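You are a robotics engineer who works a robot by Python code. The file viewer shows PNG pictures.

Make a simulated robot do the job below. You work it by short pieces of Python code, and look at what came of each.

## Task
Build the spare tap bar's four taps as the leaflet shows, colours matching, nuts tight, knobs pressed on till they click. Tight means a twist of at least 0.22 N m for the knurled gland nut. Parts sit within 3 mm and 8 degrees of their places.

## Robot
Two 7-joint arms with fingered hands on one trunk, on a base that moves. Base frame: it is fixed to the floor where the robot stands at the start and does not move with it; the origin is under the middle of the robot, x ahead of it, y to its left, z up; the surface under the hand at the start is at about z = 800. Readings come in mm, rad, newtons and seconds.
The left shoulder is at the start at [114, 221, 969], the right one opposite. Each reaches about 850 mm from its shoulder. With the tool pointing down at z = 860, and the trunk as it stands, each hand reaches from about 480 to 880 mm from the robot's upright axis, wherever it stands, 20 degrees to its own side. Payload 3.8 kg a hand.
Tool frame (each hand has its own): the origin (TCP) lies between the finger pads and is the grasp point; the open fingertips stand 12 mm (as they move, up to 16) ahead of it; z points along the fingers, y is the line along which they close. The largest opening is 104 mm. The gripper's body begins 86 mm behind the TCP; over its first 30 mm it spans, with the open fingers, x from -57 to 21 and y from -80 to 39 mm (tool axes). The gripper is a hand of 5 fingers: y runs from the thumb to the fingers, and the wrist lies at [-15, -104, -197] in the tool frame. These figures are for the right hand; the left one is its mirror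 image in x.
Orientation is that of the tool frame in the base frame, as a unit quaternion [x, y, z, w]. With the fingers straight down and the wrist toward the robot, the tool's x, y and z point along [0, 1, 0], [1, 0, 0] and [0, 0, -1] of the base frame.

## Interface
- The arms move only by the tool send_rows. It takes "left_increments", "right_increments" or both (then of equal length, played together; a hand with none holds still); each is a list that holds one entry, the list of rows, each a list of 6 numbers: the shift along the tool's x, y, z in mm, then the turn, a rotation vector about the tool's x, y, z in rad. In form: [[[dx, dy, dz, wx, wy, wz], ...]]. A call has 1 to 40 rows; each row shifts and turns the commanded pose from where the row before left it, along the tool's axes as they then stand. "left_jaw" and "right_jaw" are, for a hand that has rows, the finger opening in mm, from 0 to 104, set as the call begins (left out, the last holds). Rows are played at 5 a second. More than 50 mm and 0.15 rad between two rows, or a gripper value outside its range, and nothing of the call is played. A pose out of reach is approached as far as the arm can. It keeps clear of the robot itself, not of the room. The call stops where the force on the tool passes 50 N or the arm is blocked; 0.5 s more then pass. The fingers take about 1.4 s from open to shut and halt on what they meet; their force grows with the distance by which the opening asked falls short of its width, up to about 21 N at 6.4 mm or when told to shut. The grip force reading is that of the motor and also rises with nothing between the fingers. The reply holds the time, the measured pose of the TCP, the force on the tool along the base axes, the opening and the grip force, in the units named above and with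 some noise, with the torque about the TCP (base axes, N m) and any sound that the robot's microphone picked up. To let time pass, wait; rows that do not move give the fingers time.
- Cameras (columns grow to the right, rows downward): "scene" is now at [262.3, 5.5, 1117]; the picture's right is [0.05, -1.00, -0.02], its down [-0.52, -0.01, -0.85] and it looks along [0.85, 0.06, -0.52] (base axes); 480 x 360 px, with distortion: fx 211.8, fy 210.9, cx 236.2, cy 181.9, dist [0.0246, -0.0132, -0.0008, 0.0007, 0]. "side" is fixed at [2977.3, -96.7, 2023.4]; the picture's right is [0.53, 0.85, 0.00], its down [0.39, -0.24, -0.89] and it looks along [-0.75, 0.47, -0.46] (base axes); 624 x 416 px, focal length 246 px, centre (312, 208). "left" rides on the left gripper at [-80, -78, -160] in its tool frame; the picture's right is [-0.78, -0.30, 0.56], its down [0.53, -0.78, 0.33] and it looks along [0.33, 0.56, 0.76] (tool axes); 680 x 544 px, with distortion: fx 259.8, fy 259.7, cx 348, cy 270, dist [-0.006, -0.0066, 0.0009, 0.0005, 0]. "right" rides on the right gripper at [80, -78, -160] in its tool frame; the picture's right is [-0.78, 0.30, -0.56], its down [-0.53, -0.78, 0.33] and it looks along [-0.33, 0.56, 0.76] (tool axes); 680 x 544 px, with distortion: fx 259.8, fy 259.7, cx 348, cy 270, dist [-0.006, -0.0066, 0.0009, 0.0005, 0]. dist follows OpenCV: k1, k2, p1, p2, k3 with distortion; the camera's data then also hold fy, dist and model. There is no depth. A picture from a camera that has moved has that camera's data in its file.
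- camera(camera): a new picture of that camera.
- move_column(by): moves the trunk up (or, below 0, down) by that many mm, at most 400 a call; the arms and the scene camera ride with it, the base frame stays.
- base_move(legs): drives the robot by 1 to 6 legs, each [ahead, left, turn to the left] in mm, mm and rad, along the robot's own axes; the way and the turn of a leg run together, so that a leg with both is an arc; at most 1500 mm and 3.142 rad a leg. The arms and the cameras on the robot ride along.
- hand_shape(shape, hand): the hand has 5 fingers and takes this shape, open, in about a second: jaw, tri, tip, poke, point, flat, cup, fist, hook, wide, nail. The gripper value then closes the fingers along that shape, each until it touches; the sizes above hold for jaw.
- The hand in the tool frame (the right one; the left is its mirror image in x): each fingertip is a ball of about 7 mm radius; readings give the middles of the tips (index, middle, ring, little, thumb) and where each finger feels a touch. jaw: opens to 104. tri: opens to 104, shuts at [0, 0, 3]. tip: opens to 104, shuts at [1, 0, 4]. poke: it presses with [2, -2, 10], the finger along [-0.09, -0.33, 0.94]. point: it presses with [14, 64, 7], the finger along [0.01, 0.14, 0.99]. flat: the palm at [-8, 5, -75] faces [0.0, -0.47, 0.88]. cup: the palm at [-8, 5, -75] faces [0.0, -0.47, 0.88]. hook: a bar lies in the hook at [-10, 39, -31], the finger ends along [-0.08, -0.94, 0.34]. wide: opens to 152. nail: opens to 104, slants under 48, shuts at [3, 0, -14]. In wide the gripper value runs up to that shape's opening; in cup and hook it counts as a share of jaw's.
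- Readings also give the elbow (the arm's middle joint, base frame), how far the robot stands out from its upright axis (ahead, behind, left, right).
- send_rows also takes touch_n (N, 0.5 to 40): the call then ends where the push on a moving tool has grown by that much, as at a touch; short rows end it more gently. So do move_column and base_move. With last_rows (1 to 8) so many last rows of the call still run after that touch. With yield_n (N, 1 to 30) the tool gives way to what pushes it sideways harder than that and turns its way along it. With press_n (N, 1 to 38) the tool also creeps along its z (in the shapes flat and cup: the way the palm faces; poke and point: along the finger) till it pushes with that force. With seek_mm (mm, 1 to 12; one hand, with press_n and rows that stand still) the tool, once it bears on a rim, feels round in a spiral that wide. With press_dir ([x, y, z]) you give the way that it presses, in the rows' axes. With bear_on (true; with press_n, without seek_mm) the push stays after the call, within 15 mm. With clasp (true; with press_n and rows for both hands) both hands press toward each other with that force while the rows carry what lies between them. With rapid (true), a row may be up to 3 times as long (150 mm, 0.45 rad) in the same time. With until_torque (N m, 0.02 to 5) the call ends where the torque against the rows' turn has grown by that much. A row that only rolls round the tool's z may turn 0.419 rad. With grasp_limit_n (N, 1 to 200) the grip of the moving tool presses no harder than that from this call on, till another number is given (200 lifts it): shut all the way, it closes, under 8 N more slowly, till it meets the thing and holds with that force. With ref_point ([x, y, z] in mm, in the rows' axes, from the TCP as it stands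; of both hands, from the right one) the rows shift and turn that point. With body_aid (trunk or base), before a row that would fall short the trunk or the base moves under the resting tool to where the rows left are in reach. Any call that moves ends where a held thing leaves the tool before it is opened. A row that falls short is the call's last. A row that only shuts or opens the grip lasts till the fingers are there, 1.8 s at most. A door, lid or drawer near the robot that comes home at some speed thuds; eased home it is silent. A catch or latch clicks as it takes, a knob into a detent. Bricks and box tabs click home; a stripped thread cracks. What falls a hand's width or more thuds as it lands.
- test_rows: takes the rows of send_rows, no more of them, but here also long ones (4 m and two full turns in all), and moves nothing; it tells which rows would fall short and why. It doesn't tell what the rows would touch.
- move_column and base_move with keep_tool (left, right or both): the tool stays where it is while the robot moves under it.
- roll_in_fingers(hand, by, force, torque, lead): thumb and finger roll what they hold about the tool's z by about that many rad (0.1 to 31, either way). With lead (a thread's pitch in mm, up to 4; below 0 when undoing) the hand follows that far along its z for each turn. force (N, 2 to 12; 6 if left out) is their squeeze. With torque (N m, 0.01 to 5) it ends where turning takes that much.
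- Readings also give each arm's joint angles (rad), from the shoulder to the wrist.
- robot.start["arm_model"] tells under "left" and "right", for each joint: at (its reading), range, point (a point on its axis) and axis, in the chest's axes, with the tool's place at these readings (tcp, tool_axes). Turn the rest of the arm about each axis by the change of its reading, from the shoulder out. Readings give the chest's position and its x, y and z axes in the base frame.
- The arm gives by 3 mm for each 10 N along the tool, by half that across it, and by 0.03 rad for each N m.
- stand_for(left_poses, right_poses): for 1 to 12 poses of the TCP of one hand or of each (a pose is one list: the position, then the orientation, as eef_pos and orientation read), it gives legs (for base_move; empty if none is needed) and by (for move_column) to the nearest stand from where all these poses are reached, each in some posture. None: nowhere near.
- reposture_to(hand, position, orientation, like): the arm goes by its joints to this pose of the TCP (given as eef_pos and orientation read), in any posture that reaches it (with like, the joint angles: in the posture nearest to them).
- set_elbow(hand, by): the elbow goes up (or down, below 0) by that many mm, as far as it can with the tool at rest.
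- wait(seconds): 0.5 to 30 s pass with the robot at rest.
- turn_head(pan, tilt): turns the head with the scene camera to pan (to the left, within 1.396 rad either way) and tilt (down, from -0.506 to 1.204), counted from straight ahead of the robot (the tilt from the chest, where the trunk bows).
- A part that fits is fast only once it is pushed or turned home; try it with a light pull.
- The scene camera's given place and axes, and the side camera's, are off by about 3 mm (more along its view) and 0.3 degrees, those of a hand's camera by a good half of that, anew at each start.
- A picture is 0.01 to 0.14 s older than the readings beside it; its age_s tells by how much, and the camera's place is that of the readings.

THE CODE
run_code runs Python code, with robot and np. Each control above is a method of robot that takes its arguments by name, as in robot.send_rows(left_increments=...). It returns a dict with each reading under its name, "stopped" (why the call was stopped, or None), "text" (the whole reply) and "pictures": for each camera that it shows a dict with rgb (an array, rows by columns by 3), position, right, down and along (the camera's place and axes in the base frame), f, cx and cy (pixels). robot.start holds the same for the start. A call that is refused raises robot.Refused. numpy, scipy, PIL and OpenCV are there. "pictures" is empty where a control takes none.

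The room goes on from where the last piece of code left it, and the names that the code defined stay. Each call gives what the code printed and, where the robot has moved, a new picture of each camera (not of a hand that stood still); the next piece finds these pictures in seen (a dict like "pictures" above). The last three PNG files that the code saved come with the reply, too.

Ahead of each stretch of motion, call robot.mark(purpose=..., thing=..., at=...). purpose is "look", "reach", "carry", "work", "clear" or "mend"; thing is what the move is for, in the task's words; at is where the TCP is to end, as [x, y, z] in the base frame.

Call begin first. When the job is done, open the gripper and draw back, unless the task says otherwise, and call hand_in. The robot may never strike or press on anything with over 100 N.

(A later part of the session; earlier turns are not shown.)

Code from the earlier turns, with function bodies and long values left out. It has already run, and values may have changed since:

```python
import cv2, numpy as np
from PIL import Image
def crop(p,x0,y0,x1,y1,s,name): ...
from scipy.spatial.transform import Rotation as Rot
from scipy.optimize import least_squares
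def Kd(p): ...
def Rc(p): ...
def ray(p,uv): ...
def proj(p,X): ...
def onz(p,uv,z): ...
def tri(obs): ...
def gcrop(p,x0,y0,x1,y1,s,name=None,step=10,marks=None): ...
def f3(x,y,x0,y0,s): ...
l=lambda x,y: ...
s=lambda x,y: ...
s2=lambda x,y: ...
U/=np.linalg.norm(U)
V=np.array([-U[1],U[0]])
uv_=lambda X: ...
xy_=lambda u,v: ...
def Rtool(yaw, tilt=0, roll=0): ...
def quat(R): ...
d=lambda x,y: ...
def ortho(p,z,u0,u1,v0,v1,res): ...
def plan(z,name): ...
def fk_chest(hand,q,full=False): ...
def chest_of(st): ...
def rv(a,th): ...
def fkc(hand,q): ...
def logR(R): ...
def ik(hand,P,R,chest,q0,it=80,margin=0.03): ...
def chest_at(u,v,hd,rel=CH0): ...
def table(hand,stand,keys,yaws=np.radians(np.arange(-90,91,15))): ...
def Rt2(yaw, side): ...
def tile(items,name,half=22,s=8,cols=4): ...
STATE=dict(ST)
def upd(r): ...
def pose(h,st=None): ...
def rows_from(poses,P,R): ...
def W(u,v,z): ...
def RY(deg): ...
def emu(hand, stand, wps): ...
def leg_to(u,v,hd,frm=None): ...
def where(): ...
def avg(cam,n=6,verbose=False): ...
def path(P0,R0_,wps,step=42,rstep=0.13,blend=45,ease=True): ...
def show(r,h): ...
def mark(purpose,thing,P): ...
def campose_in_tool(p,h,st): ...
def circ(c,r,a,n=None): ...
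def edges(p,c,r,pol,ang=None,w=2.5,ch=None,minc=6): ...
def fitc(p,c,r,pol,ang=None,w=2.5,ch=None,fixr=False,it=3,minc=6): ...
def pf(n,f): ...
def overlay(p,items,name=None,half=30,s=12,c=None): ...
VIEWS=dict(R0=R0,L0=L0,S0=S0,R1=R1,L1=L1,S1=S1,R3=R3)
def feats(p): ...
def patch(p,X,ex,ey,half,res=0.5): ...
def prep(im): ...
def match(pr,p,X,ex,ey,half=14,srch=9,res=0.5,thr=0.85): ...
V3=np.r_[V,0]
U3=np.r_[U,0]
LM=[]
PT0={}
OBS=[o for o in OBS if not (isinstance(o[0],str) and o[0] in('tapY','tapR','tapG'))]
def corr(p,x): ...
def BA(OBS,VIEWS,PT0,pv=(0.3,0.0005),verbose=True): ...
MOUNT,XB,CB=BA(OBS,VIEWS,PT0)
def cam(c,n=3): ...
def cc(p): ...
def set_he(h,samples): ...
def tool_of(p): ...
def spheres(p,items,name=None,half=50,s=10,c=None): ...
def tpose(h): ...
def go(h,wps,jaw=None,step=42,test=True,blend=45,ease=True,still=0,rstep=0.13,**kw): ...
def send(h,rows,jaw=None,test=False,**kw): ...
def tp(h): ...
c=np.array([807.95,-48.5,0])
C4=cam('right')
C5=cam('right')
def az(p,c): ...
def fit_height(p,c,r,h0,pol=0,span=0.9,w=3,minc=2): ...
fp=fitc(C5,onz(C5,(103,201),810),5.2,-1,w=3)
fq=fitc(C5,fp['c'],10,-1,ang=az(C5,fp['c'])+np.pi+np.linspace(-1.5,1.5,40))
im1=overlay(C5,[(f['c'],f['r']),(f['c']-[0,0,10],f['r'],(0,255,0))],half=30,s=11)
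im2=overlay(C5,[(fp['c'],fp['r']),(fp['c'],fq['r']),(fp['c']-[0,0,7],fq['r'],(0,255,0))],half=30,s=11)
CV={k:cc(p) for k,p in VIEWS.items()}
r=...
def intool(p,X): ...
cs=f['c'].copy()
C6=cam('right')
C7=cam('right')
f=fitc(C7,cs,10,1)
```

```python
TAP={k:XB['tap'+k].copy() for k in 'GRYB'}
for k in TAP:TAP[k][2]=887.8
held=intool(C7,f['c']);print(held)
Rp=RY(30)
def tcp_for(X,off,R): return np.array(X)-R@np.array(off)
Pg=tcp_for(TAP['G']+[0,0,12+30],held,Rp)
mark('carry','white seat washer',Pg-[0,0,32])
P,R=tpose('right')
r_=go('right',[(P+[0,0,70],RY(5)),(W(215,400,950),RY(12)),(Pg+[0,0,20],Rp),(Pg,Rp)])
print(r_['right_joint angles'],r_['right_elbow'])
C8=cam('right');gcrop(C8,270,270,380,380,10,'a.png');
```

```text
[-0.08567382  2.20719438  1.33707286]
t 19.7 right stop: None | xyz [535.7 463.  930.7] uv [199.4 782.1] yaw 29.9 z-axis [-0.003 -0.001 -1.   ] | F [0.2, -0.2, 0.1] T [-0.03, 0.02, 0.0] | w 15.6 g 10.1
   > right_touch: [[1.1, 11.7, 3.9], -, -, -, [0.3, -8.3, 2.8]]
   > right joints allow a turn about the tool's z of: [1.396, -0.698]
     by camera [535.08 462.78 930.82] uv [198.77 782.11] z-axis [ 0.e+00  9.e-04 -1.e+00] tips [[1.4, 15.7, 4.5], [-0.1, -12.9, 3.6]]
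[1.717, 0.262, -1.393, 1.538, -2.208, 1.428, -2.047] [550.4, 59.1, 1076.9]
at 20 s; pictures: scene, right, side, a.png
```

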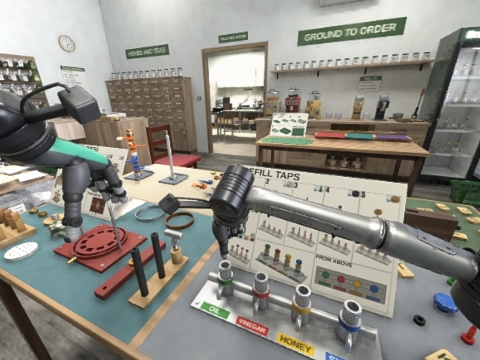

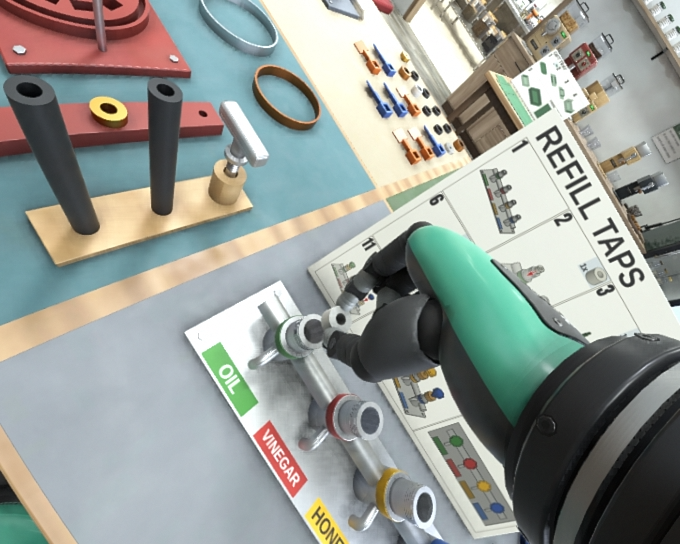

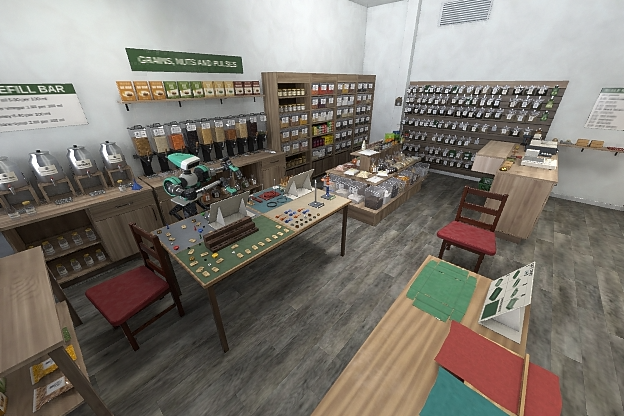

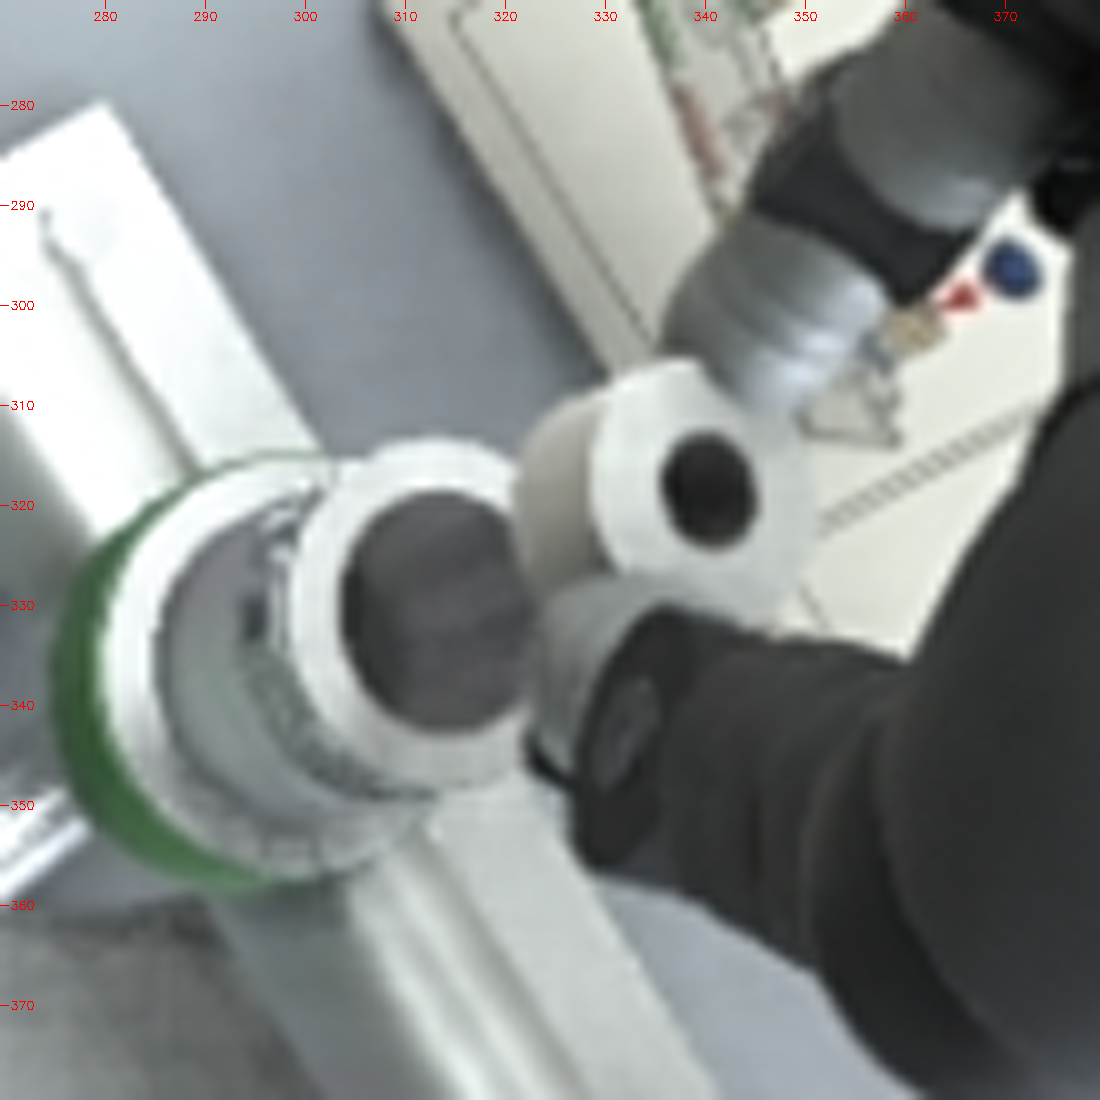

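```python
REF={}
for i in XB:
    if isinstance(i,str):continue
    vs=[o[1] for o in OBS if o[0]==i]
    k=min([v for v in vs if v[0]!='S'],key=lambda v:np.linalg.norm(CB[v]['position']-XB[i]))
    REF[i]=(CB[k],XB[i],LM[i][1],LM[i][2])
hm=np.zeros((544,680),np.uint8)
cv2.fillPoly(hm,[np.array([(332,295),(360,255),(410,215),(470,228),(600,330),(680,330),(680,544),(500,544),(495,450),(440,385),(365,398),(312,362),(315,325)])],1)
HM={'right':hm,'left':hm[:,::-1].copy()}
HM['left']=cv2.dilate(np.roll(HM['left'],16,1),np.ones((9,9),np.uint8));HM['left'][330:,:40]=1
def free_px(p,uv):
    m=HM.get(p['cam']);uv=np.atleast_2d(uv)
    ok=(uv[:,0]>2)&(uv[:,1]>2)&(uv[:,0]<p['rgb'].shape[1]-3)&(uv[:,1]<p['rgb'].shape[0]-3)
    if m is None:return ok
    ok[ok]=m[uv[ok,1].astype(int),uv[ok,0].astype(int)]==0;return ok
def localize(p,taps='',verbose=True,extra=()):
    q=p
    for it in range(2):
        Xs=[];us=[];ws=[]
        for i,(pr,X,ex,ey) in REF.items():
            if (X-q['position'])@q['along']<60:continue
            if not free_px(q,proj(q,X+np.array([[1,1],[1,-1],[-1,1],[-1,-1],[0,0]])@np.array([ex,ey])*13)).all():continue
            m=match(pr,q,X,ex,ey,half=12,srch=5 if it==0 else 3,thr=0.85)
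            if m is not None:Xs.append(X);us.append(m);ws.append(1)
        for k in taps:
            a=np.linspace(0,2*np.pi,72,endpoint=False);a=a[free_px(q,proj(q,circ(TAP[k],10.2,a)))]
            if len(a)<25:continue
            try:f=fitc(q,TAP[k],10.2,-1,ang=a,w=3.5 if it==0 else 2)
            except Exception:continue
            if verbose and it:pf('  mouth '+k,f)
            if f['res']<0.2 and abs(f['r']-10.2)<0.5:Xs.append(TAP[k]);us.append(proj(q,f['c']));ws.append(2)
        for X,u_,w in extra:Xs.append(X);us.append(u_);ws.append(w)
        Xs=np.array(Xs);us=np.array(us);ws=np.array(ws)[:,None]
        sg=np.r_[[2.]*3,[.008]*3]
        def fn(x):
            r=((proj(corr(p,x*sg),Xs)-us)*ws).ravel()/0.2
            return np.r_[np.sign(r)*np.sqrt(4*np.log1p(r*r/4)),x]
        x0=least_squares(lambda x:np.r_[((proj(corr(p,x*sg),Xs)-us)).ravel()/0.5,x],np.zeros(6),loss='soft_l1').x
        x=least_squares(fn,x0).x;q=corr(p,x*sg)
    q['raw']=corr_inv(q)
    if verbose:print('  located with',len(Xs),'points, med px %.2f'%np.median(np.linalg.norm(proj(q,Xs)-us,axis=1)),'tool shift',np.round(tool_of(q)[0]-tool_of(p)[0],2),'z-axis',np.round(tool_of(q)[1][:,2],4))
    return q
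def corr_inv(q):
    x=MOUNT[q['cam']];R=Rc(q)@Rot.from_rotvec(x[3:]).as_matrix().T;r=dict(q);r['position']=q['position']-R@x[:3];r['right'],r['down'],r['along']=R.T;return r
def held_pt(q,off):
    P,R=tool_of(q);return P+R@np.array(off)
Q8=localize(C8,'GRY')
ct=held_pt(Q8,held);fh=fitc(Q8,ct,4.2,-1);pf('held hole',fh);print('in tool',intool(Q8,fh['c']),'offset to mouth',fh['c']-TAP['G'])
fh7=fitc(C7,held_pt(C7,held),4.2,-1);print(intool(C7,fh7['c']),fh7['r'])
a=az(Q8,TAP['R'])+np.linspace(0,2*np.pi,72);pf('R outer',fitc(Q8,TAP['R'],15,0,ang=a))
overlay(Q8,[(TAP['G'],10.2),(fh['c'],10,(0,255,0)),(fh['c']-[0,0,12],10,(0,255,0))],'a.png',half=45,s=12);
```

```text
mouth G [535.9  462.56 887.8 ] r 10.29 res 0.00 n 39
  mouth R [561.09 376.18 887.8 ] r 10.25 res 0.08 n 72
  mouth Y [586.59 289.42 887.8 ] r 10.19 res 0.08 n 72
  located with 31 points, med px 0.18 tool shift [ 0.38  0.27 -0.65] z-axis [-0.0024 -0.0019 -1.    ]
held hole [536.99 464.86 928.82] r 4.23 res 0.07 n 72
in tool [0.15303349 2.36876373 1.33666756] offset to mouth [ 1.16223158  2.33044789 41.02167674]
[-0.12541198  2.12059074  1.33729689] 4.290397375823809
R outer [561.14 376.1  887.8 ] r 14.49 res 0.09 n 72
at 20 s; pictures: a.png
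```

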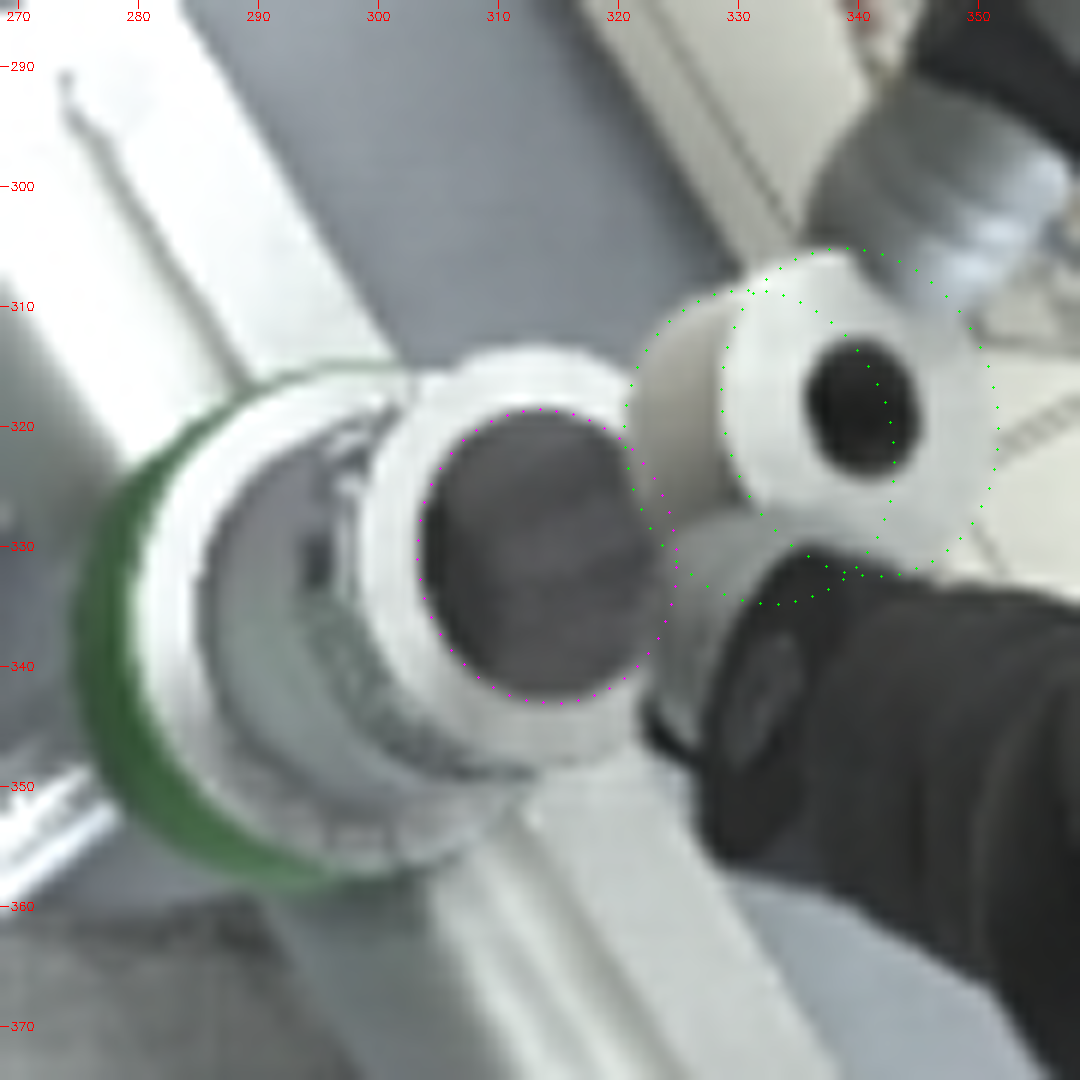

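```python
TIL=[i for i in REF if REF[i][1][2]>810 and REF[i][1][2]<816]
print([(i,np.round(uv_(REF[i][1])),round(REF[i][1][2],1)) for i in TIL])
def fit_hole(p,X,r,pol=-1,**k):
    f=fitc(p,X,r,pol,**k);return proj(p,f['c'])
# add more landmarks on the right half, seen from R0,L0,R1,R3,C4..C7
VIEWS.update(C6=C6['raw'],C7=C7['raw'])
CV={k:cc(p) for k,p in VIEWS.items()}
OBS2=[o for o in OBS];PT2=dict(PT0)
for n,X in dict(T=W(450,371.5,813),K=W(210,357,813),P=W(284,83,813),L=W(441,194,813),Y=W(156,243,813),F=W(183,91,813),R=W(590,110,813)).items():
    PT2['tile'+n]=X;ref='R0'
    OBS2.append(('tile'+n,ref,proj(CV[ref],X)))
    for k in ('L0','R1','R3','C4','C5','C6','C7'):
        if not free_px(CV[k],proj(CV[k],X)).all():continue
        m=match(CV[ref],CV[k],X,V3,U3,half=10,srch=5,thr=0.8)
        if m is not None:OBS2.append(('tile'+n,k,m))
PT2['packA']=np.array([745,90.4,811])
for k in ('R0','L0','R3','C4','C5','C6','C7'):
    OBS2.append(('packA',k,fit_hole(CV[k],PT2['packA'],5.3) if k[0]=='C' or k=='R3' else proj(CV[k],fitc(CV[k],PT2['packA'],9.8,-1,ang=az(CV[k],PT2['packA'])+np.pi+np.linspace(-1.6,1.6,40),fixr=True)['c'])))
for k in ('C4','C5','C6'):OBS2.append(('seatA',k,fit_hole(CV[k],cs,10,1)))
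print([(o[0],o[1]) for o in OBS2 if o[1][0]=='C'])
def BA2(OBS,VIEWS,PT0,sv_of):
    ids=[i for i in PT0 if sum(o[0]==i for o in OBS)>=2];ix={k:j for j,k in enumerate(ids)}
    cams=['right','left','scene'];vs=list(VIEWS)
    byv={k:([ix[o[0]] for o in OBS if o[1]==k and o[0] in ix],np.array([o[2] for o in OBS if o[1]==k and o[0] in ix])) for k in vs}
    sig={'right':np.r_[[1.8]*3,[.003]*3],'left':np.r_[[1.8]*3,[.003]*3],'scene':np.r_[[3.5]*3,[.005]*3]}
    def cams_of(x): return {k:corr(VIEWS[k],x[6*cams.index(VIEWS[k]['cam']):][:6]*sig[VIEWS[k]['cam']]+x[18+6*j:24+6*j]*sv_of(k)) for j,k in enumerate(vs)}
    def pts_of(C):
        A=np.zeros((len(ids),3,3));b=np.zeros((len(ids),3))
        for k in vs:
            if not len(byv[k][0]):continue
            v=ray(C[k],byv[k][1]);w=1/np.sum((np.array([PT0[ids[i]] for i in byv[k][0]])-C[k]['position'])**2,1)
            M=(np.eye(3)-v[:,:,None]*v[:,None,:])*w[:,None,None];np.add.at(A,byv[k][0],M);np.add.at(b,byv[k][0],M@C[k]['position'])
        return np.linalg.solve(A,b[...,None])[...,0]
    def fun(x):
        C=cams_of(x);X=pts_of(C)
        r=np.concatenate([(proj(C[k],X[byv[k][0]])-byv[k][1]).ravel()/0.2 for k in vs if len(byv[k][0])])
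        return np.r_[np.sign(r)*np.sqrt(4*np.log1p(r*r/4)),x]
    x=least_squares(fun,np.zeros(18+6*len(vs))).x;C=cams_of(x);X=pts_of(C)
    for j,k in enumerate(vs):
        if len(byv[k][0]):print(k,len(byv[k][0]),'med px %.2f'%np.median(np.linalg.norm(proj(C[k],X[byv[k][0]])-byv[k][1],axis=1)),np.round(x[18+6*j:24+6*j]*sv_of(k),4))
    print({c:np.round(x[6*j:6*j+6]*sig[c],4) for j,c in enumerate(cams)})
    return {k:X[ix[k]] for k in ids},C
X2,C2=BA2(OBS2,VIEWS,PT2,lambda k:np.r_[[1.]*3,[.004]*3] if k[0]!='S' else np.r_[[.3]*3,[.001]*3])
for k in X2:
    if isinstance(k,str):print(k,np.round(X2[k],1))
for k in ('C4','C5','C6','C7'):
    q=C2[k];q['raw']=corr_inv(q);print(k,np.round(tool_of(q)[0],2),np.round(tool_of(q)[1][:,2],4),np.round(intool(q,X2['seatA']),2))
```

```text
[(163, array([441., 190.]), np.float64(813.2)), (164, array([281.,  82.]), np.float64(813.4)), (165, array([181.,  90.]), np.float64(813.3)), (166, array([160., 242.]), np.float64(813.0)), (167, array([215., 356.]), np.float64(812.7))]
[('tileT', 'C4'), ('tileT', 'C5'), ('tileT', 'C6'), ('tileT', 'C7'), ('tileP', 'C4'), ('tileP', 'C5'), ('tileP', 'C6'), ('tileP', 'C7'), ('tileR', 'C4'), ('tileR', 'C5'), ('tileR', 'C6'), ('tileR', 'C7'), ('packA', 'C4'), ('packA', 'C5'), ('packA', 'C6'), ('packA', 'C7'), ('seatA', 'C4'), ('seatA', 'C5'), ('seatA', 'C6')]
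R0 36 med px 0.04 [-1.130e-01  3.456e-01  5.068e-01 -3.000e-03  6.000e-04  2.000e-04]
L0 91 med px 0.05 [ 0.1429 -0.5067  0.1882 -0.0006  0.0011  0.0011]
S0 114 med px 0.05 [ 0.0943 -0.0161 -0.1845  0.0002 -0.0002 -0.    ]
R1 132 med px 0.05 [ 6.609e-01  6.297e-01  2.342e-01  9.000e-04  2.000e-03 -3.000e-04]
L1 60 med px 0.05 [ 0.1952  0.4395 -0.5845 -0.0008  0.0026 -0.0008]
S1 125 med px 0.05 [-9.000e-02  2.210e-02  1.887e-01 -3.000e-04 -0.000e+00  1.000e-04]
R3 5 med px 0.05 [ 7.926e-01  4.161e-01 -4.026e-01  1.000e-04 -0.000e+00  3.000e-04]
C4 5 med px 0.04 [ 1.135e-01 -6.124e-01  9.851e-01 -0.000e+00  1.600e-03  9.000e-04]
C5 5 med px 0.02 [-3.853e-01 -9.188e-01  3.575e-01  1.500e-03  1.000e-03 -1.000e-04]
C6 5 med px 0.02 [-5.032e-01 -3.990e-02 -4.256e-01  3.000e-04  1.000e-04  7.000e-04]
C7 4 med px 0.02 [-3.127e-01 -5.510e-02 -5.070e-01  8.000e-04 -3.000e-04  6.000e-04]
{'right': array([ 8.1680e-01, -7.6040e-01,  2.4249e+00,  3.0000e-04,  2.8000e-03,
        1.3000e-03]), 'left': array([ 1.0953e+00, -2.1760e-01, -1.2846e+00, -8.0000e-04,  2.1000e-03,
        2.0000e-04]), 'scene': array([ 0.5685,  0.8336,  0.5801, -0.0018, -0.006 ,  0.002 ])}
seatA [807.3 -48.9 813.3]
seatB [ 894.6 -194.1  813.6]
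nutA [473.4 205.1 818.9]
nutB [580.9  28.7 819.2]
tapB [611.3 202.5 888.8]
tapY [586.1 288.8 888.7]
tapR [560.9 375.3 888.5]
tapG [535.6 461.7 888.5]
tileT [891.  139.4 812.8]
tileK [664.9  57.9 813.7]
tileP [ 812.5 -183.8  813.6]
tileL [931.9 -33.4 813.4]
tileY [645.  -66.4 813.8]
tileF [ 713.7 -204.5  813.4]
tileR [1097.8  -72.1  813.8]
packA [744.3  90.5 810.7]
C4 [806.99 -47.83 822.97] [-0.0024  0.006  -1.    ] [-1.17 -0.15  9.66]
C5 [807.57 -48.92 812.53] [-0.001   0.0054 -1.    ] [ 0.12 -0.29 -0.78]
C6 [807.55 -48.59 814.74] [ 0.0021 -0.0023 -1.    ] [-0.19 -0.39  1.44]
C7 [807.7  -48.77 814.87] [ 0.002  -0.0015 -1.    ] [ 0.03 -0.46  1.57]
at 20 s; pictures: none, as the robot has not moved
```

```python
def shift(h,d,Rnow,n=None,step=12,Rto=None,**kw):
    d=np.array(d,float);n=n or max(1,int(np.ceil(np.linalg.norm(d)/step)))
    w=np.zeros(3) if Rto is None else Rot.from_matrix(Rnow.T@Rto).as_rotvec()
    return send(h,[list(Rnow.T@d/n)+list(w/n)]*n,**kw)
def measure_ring(h,tapk,held,rh,H,others,name='a.png',n=3,rout=10):
    q=localize(cam(h,n),others)
    fh=fitc(q,held_pt(q,held),rh,-1);ho=intool(q,fh['c']);P,R=tool_of(q)
    bot=fh['c']+R[:,2]*H;e=bot-TAP[tapk]
    print('  held hole r %.2f res %.2f in tool'%(fh['r'],fh['res']),np.round(ho,2),'| underside - mouth',np.round(e,2),'uv',np.round([e[:2]@U,e[:2]@V],2))
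    if name: overlay(q,[(TAP[tapk],10.3),(TAP[tapk],14.5),(fh['c'],rout,(0,255,0)),(bot,rout,(0,255,0))],name,half=36,s=14)
    return q,e,R,ho
held=np.array([0.15,2.35,1.5])
P,R=tool_of(Q8);e=fitc(Q8,held_pt(Q8,held),4.2,-1)['c']+R[:,2]*12-TAP['G'];print(e)
r_=shift('right',-e+[0,0,3],R,step=9)
Q9,e,R,ho=measure_ring('right','G',held,4.2,12,'GRY')
```

```text
[ 1.24405718  2.30222086 28.85845708]
t 20.7 right stop: None | xyz [534.3 461.  905.2] uv [197.5 780.6] yaw 29.9 z-axis [-0.002  0.001 -1.   ] | F [-0.1, -0.5, -0.8] T [-0.01, 0.01, -0.03] | w 14.9 g 10.0
   > right_touch: [[1.1, 11.6, 3.6], -, -, -, [1.2, -7.9, 3.0]]
   > right joints allow a turn about the tool's z of: [1.571, -0.698]
     by camera [535.19 460.62 904.98] uv [198.26 780.  ] z-axis [-1.2e-03 -2.0e-04 -1.0e+00] tips [[1.4, 15.7, 4.5], [1.8, -13.0, 3.1]]
  mouth R [561.21 376.13 887.8 ] r 10.25 res 0.07 n 72
  mouth Y [586.62 289.44 887.8 ] r 10.15 res 0.08 n 72
  located with 28 points, med px 0.20 tool shift [-1.58  1.1  -0.64] z-axis [-2.4e-03  6.0e-04 -1.0e+00]
  held hole r 4.27 res 0.07 in tool [0.92 2.32 1.5 ] | underside - mouth [-1.31  1.5   3.04] uv [-0.83  1.81]
at 21 s; pictures: scene, right, side, a.png
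```

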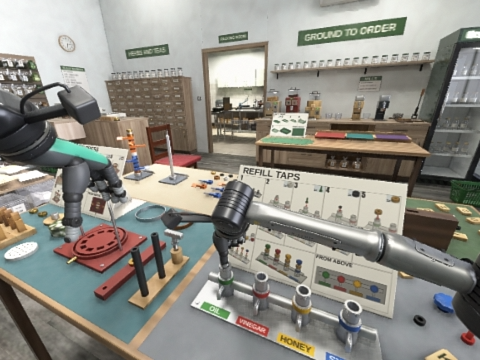

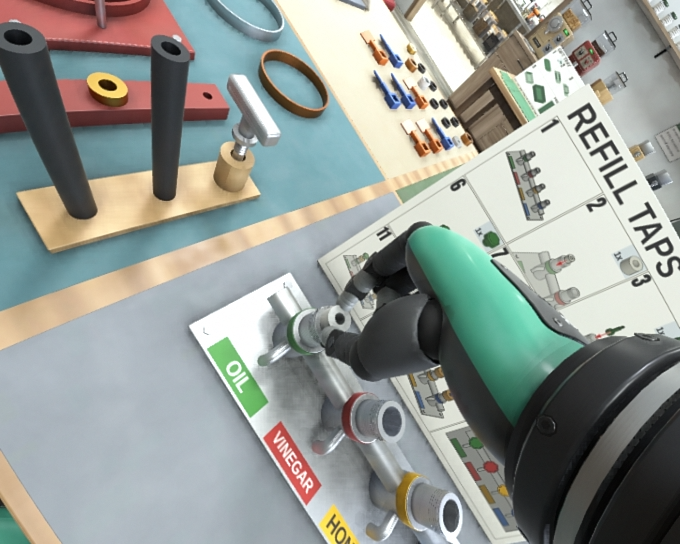

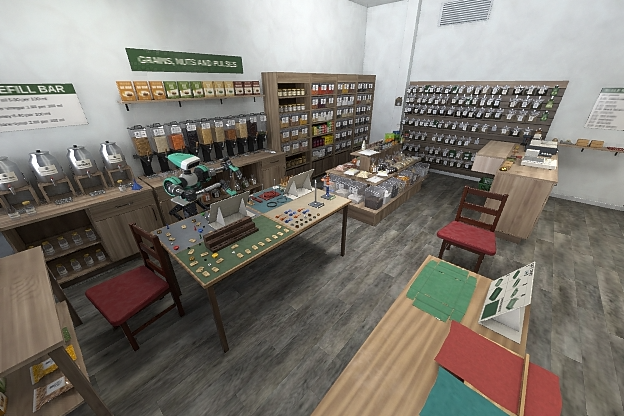

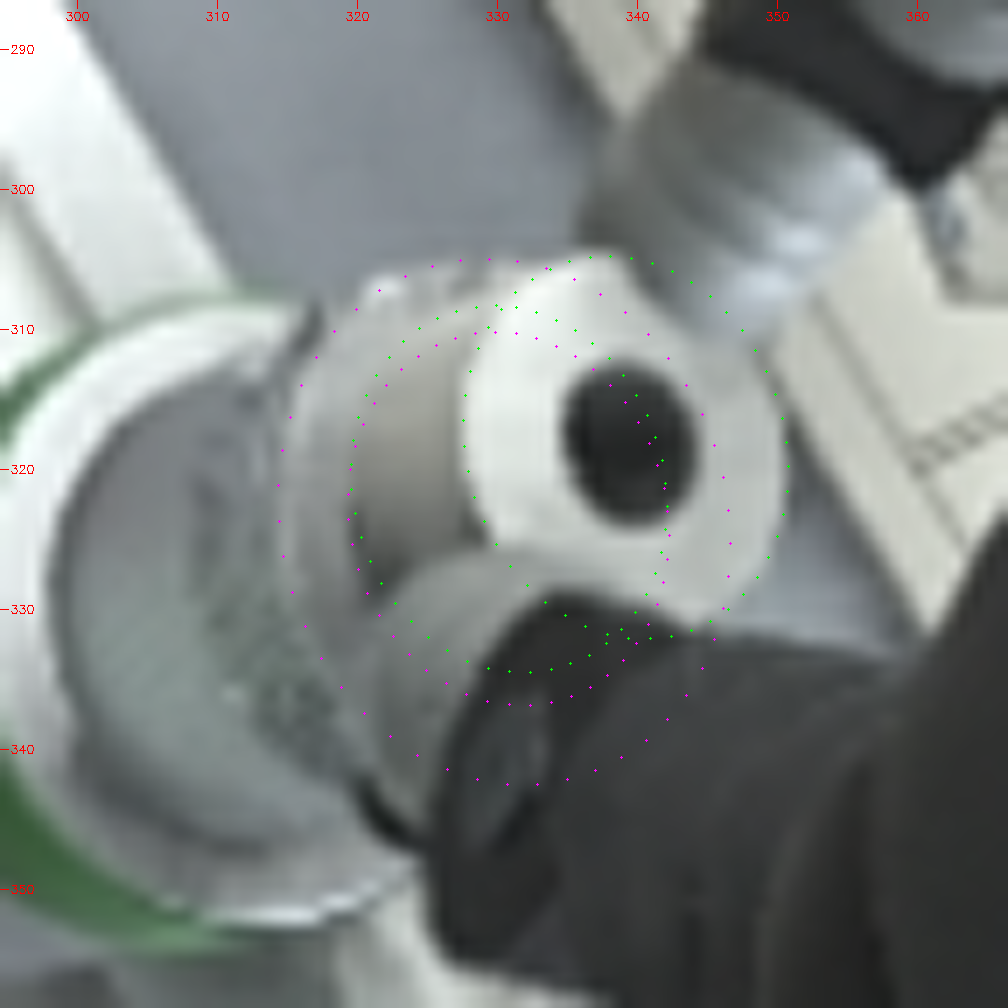

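```python
r_=shift('right',-e+[0,0,1.5],R)
Q10,e,R,ho=measure_ring('right','G',held,4.2,12,'GRY')
```

```text
t 21.4 right stop: None | xyz [536.  460.8 904. ] uv [199.1 780. ] yaw 29.9 z-axis [-0.002  0.001 -1.   ] | F [-0.5, 0.6, 0.2] T [0.04, -0.03, 0.01] | w 15.0 g 10.3
   > right_touch: [[1.2, 11.6, 4.7], -, -, -, [1.5, -8.3, 3.2]]
   > right joints allow a turn about the tool's z of: [1.571, -0.698]
     by camera [535.83 460.49 904.49] uv [198.84 779.7 ] z-axis [-3.e-04  3.e-04 -1.e+00] tips [[1.4, 15.7, 4.5], [1.8, -13.0, 3.1]]
  mouth R [561.2  376.13 887.8 ] r 10.24 res 0.07 n 72
  mouth Y [586.64 289.46 887.8 ] r 10.14 res 0.10 n 72
  located with 28 points, med px 0.20 tool shift [-0.68 -0.21 -1.49] z-axis [-0.0025  0.001  -1.    ]
  held hole r 4.28 res 0.08 in tool [0.91 2.33 1.5 ] | underside - mouth [0.24 0.07 1.69] uv [0.25 0.  ]
at 21 s; pictures: scene, side, a.png
```

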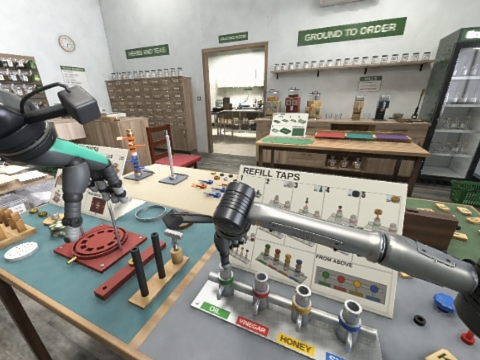

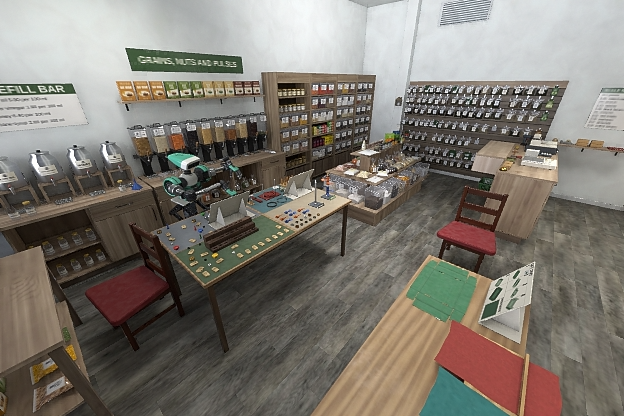

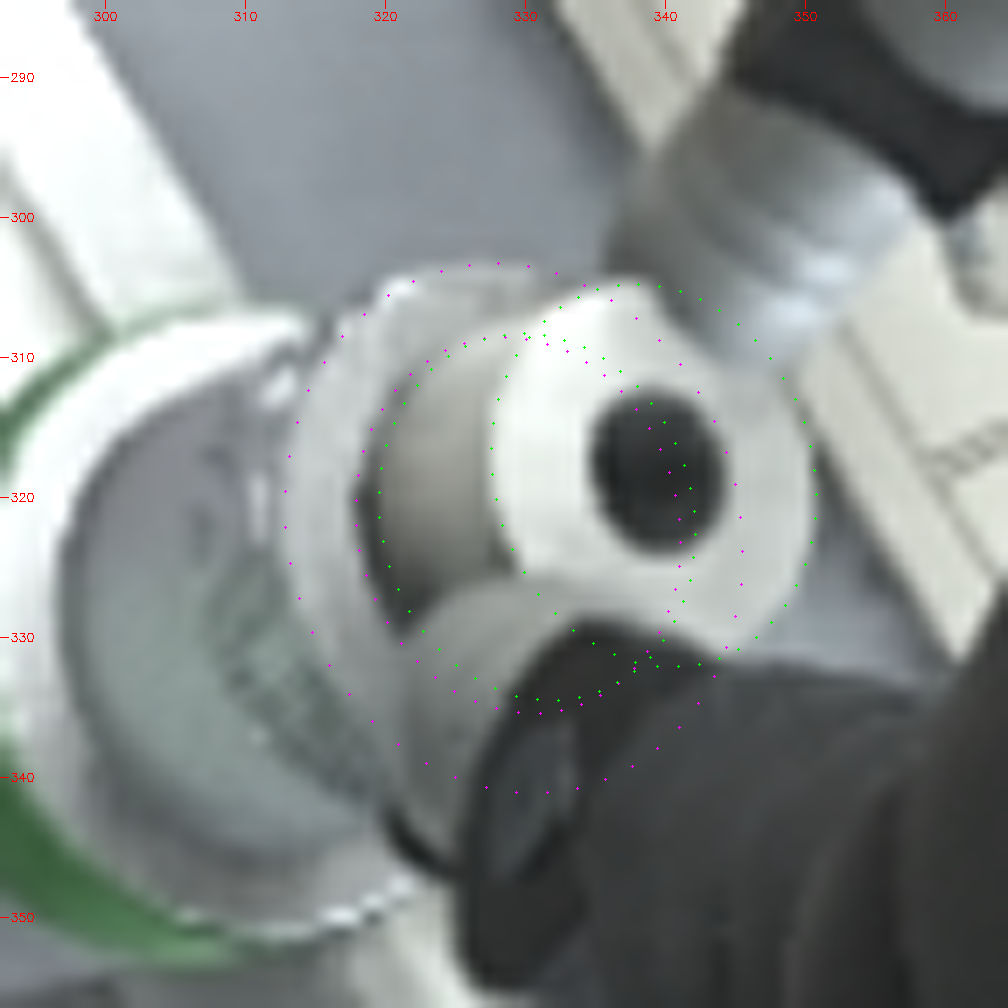

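```python
r_=shift('right',[-0.2,-0.05,-5.5],R,n=5,touch_n=2)
Q11,e,R,ho=measure_ring('right','G',held,4.2,12,'RY')
```

```text
t 23.0 right stop: stopped in row 5 (right hand): the force on the tool changed by as much as was asked; the commanded pose now lies on the row's line, as far along as the tool got | xyz [535.4 459.3 900.6] uv [198.1 778.7] yaw 29.9 z-axis [-0.002  0.001 -1.   ] | F [0.4, 0.5, 0.3] T [0.02, 0.03, 0.01] | w 15.9 g 9.7
   > right_touch: [[0.3, 11.7, 4.1], -, -, -, [0.8, -7.9, 2.6]]
   > right joints allow a turn about the tool's z of: [1.571, -0.698]
   > stopped in row 5 (right hand): the force on the tool changed by as much as was asked; the commanded pose now lies on the row's line, as far along as the tool got
     by camera [536.24 459.82 900.95] uv [199.04 778.94] z-axis [-0.0015  0.0018 -1.    ] tips [[1.4, 15.7, 4.5], [1.7, -13.9, 3.3]]
  mouth R [561.19 376.12 887.8 ] r 10.23 res 0.07 n 72
  mouth Y [586.64 289.44 887.8 ] r 10.18 res 0.11 n 72
  located with 26 points, med px 0.19 tool shift [-1.17  0.35 -1.55] z-axis [-1.9e-03  5.0e-04 -1.0e+00]
  held hole r 4.23 res 0.08 in tool [0.41 2.54 1.5 ] | underside - mouth [ 0.67 -0.24 -1.91] uv [ 0.57 -0.42]
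at 23 s; pictures: scene, right, side, a.png
```

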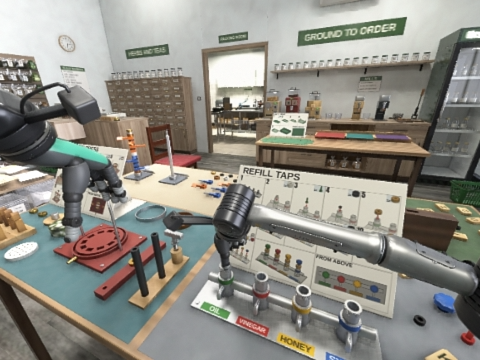

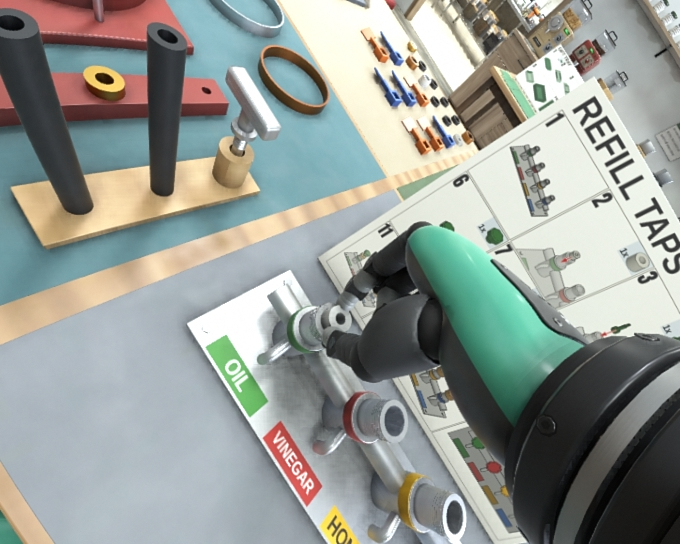

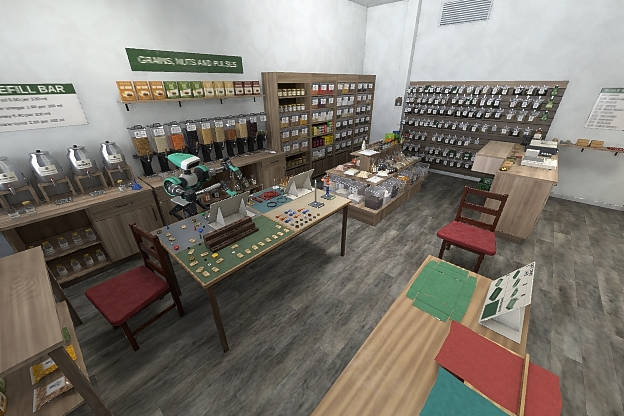

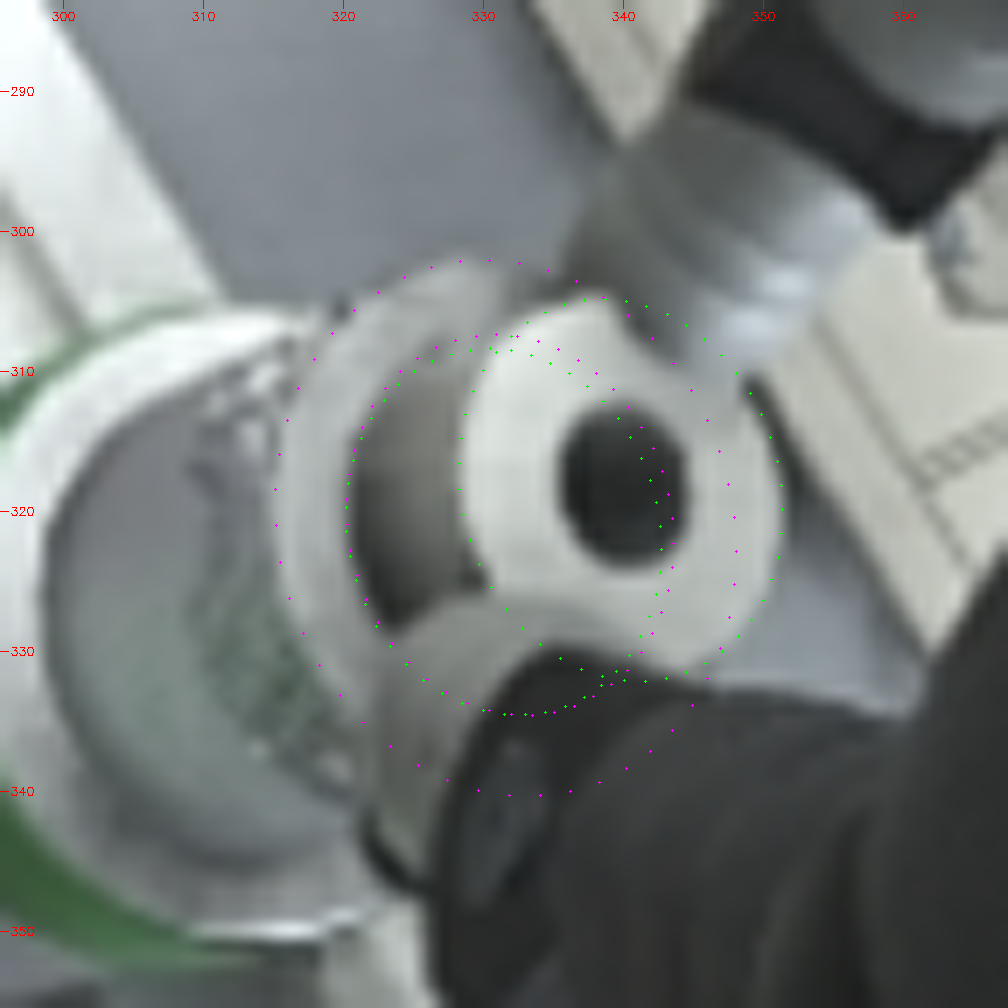

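```python
mark('clear','white seat washer',tpose('right')[0])
r_=send('right',[[0]*6]*2,jaw=26)
C12=cam('right');gcrop(C12,295,285,367,357,14,'a.png');
```

```text
t 25.2 right stop: None | xyz [535.8 458.5 899.4] uv [198.2 777.8] yaw 29.9 z-axis [-0.002  0.001 -1.   ] | F [-0.2, -0.5, -0.3] T [0.01, 0.0, -0.01] | w 25.7 g 0.0
   > left_mean force: [-0.01, 0.12, -0.06]
   > right_mean force: [0.02, -0.06, -0.1]
   > right joints allow a turn about the tool's z of: [1.571, -0.698]
     by camera [535.28 458.15 900.15] uv [197.64 777.61] z-axis [-6.0e-04  3.1e-03 -1.0e+00] tips [[0.1, 19.6, 3.3], [0.9, -20.8, 2.5]]
at 25 s; pictures: scene, right, side, a.png
```

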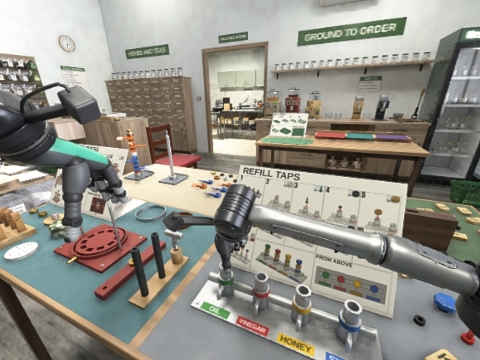

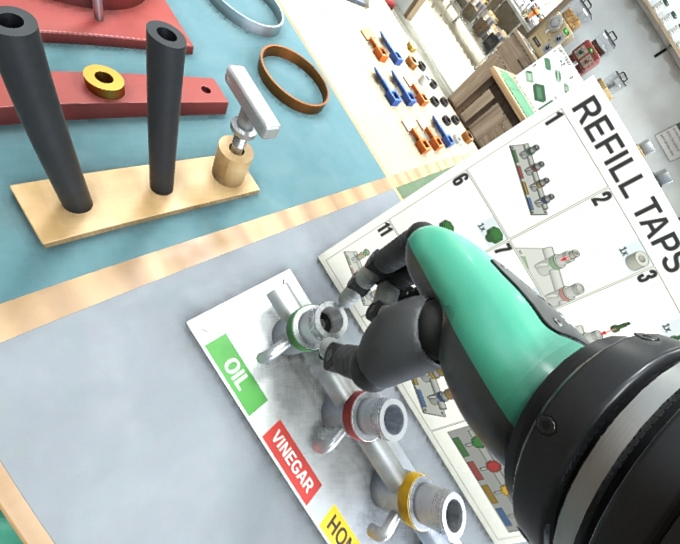

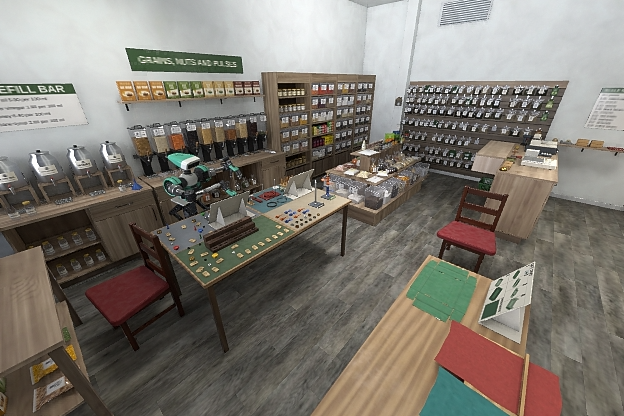

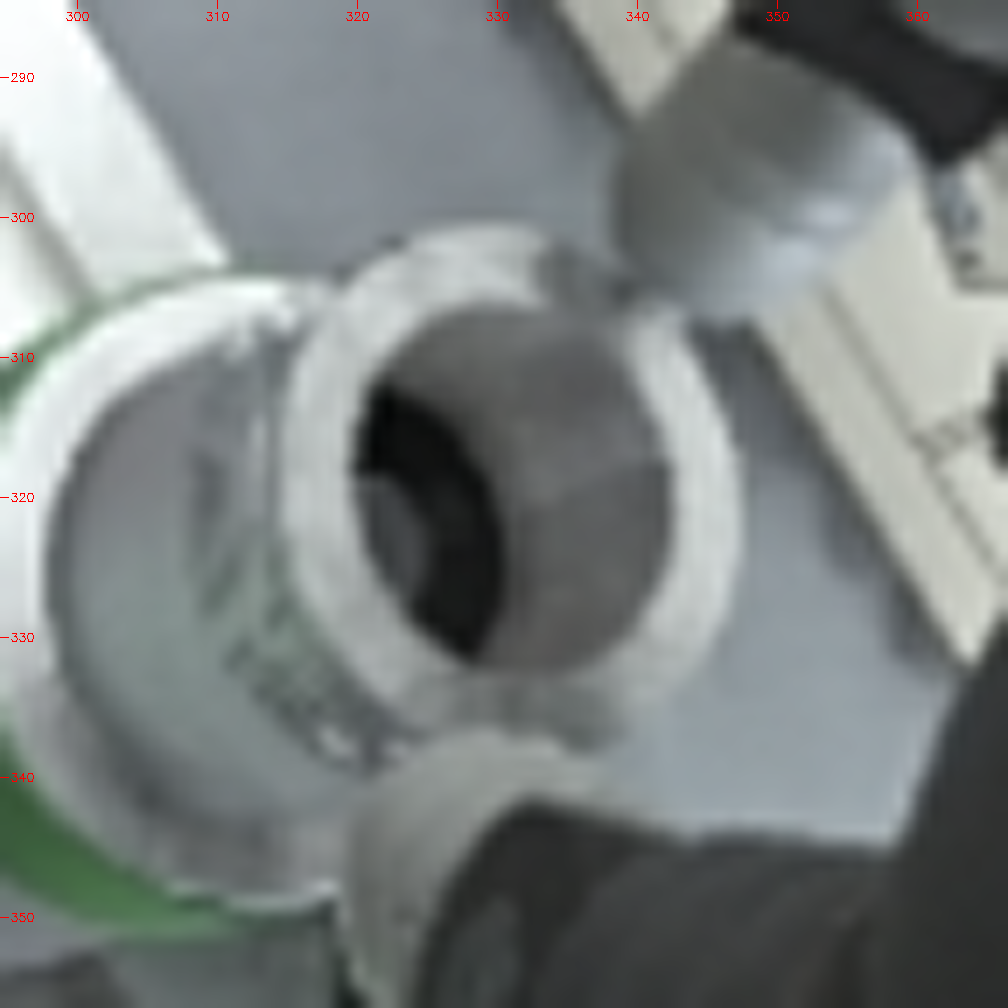

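```python
Q12=localize(C12,'GRY')
def depth_in_bore(q,k,d0,r=10.1):
    a=az(q,TAP[k])+np.pi+np.linspace(-0.7,0.7,21);dd=d0
    for it in range(3):
        E=edges(q,TAP[k]-[0,0,dd],r,0,a,3 if it==0 else 1.5,minc=2)
        dd=least_squares(lambda x:np.linalg.norm(onz(q,E[:,1:3],TAP[k][2]-x[0])[:,:2]-TAP[k][:2],axis=1)-r,[dd],loss='cauchy',f_scale=0.2).x[0]
    return dd
print('seat top depth',depth_in_bore(Q12,'G',18))
def stem_model(xy,z0=801.2): 
    return [(np.r_[xy,z0],9.8),(np.r_[xy,z0+10],9.8),(np.r_[xy,z0+10],5,(0,255,255)),(np.r_[xy,z0+37],5,(0,255,255)),(np.r_[xy,z0+49],3.8,(255,255,0))]
XS={}
for n,k in (('stemG','stemG_top'),('stemR','stemR_top'),('stemY','stemY_top')):
    o=[]
    px={'stemG':dict(R0=r(769,396) if False else f3(769,396,0,0,3),L0=f3(485,261,270,20,3)),'stemR':dict(R0=f3(657,550,0,0,3),L0=f3(648,359,270,20,3)),'stemY':dict(R0=f3(673,227,0,0,3))}[n]
    px['R3']={'stemG':(330-28+(1218-896)/8-.5,211-28+123/8-.5),'stemR':(208-28+(722-448)/8-.5,316-28+165/8-.5),'stemY':(309-28+288/8-.5,113-28+(548-448)/8-.5)}[n]
    X,e_=tri([(C2[v],px[v]) for v in px]);XS[n]=X;print(n,np.round(X,1),np.round(uv_(X),1),e_)
ims=[overlay(C2[v],stem_model(XS[n][:2]),half=32,s=10,c=proj(C2[v],XS[n]-[0,0,25])) for v,n in (('C5','stemG'),('C5','stemR'),('C5','stemY'),('R3','stemG'))]
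Image.fromarray(np.vstack([np.hstack(ims[:2]),np.hstack(ims[2:])])).save('a.png')
```

```text
mouth R [561.15 376.11 887.8 ] r 10.24 res 0.01 n 72
  mouth Y [586.65 289.45 887.8 ] r 10.20 res 0.08 n 72
  located with 28 points, med px 0.18 tool shift [-0.04  0.82 -0.88] z-axis [-0.0019  0.0011 -1.    ]
seat top depth 18.87591173834195
stemG [919.3  32.2 847.8] [445.3 260.4] [array([ 0.1, -0.4]), array([-0.1, -0.1]), array([-0.5,  0.9])]
stemR [754.5  14.8 848.6] [282.2 290.3] [array([ 0.3, -0.2]), array([-0. ,  0.3]), array([-0.5,  0.4])]
stemY [995.5 150.9 846.7] [552.  352.6] [array([ 0., -0.]), array([-0.1, -0. ])]
at 25 s; pictures: a.png
```

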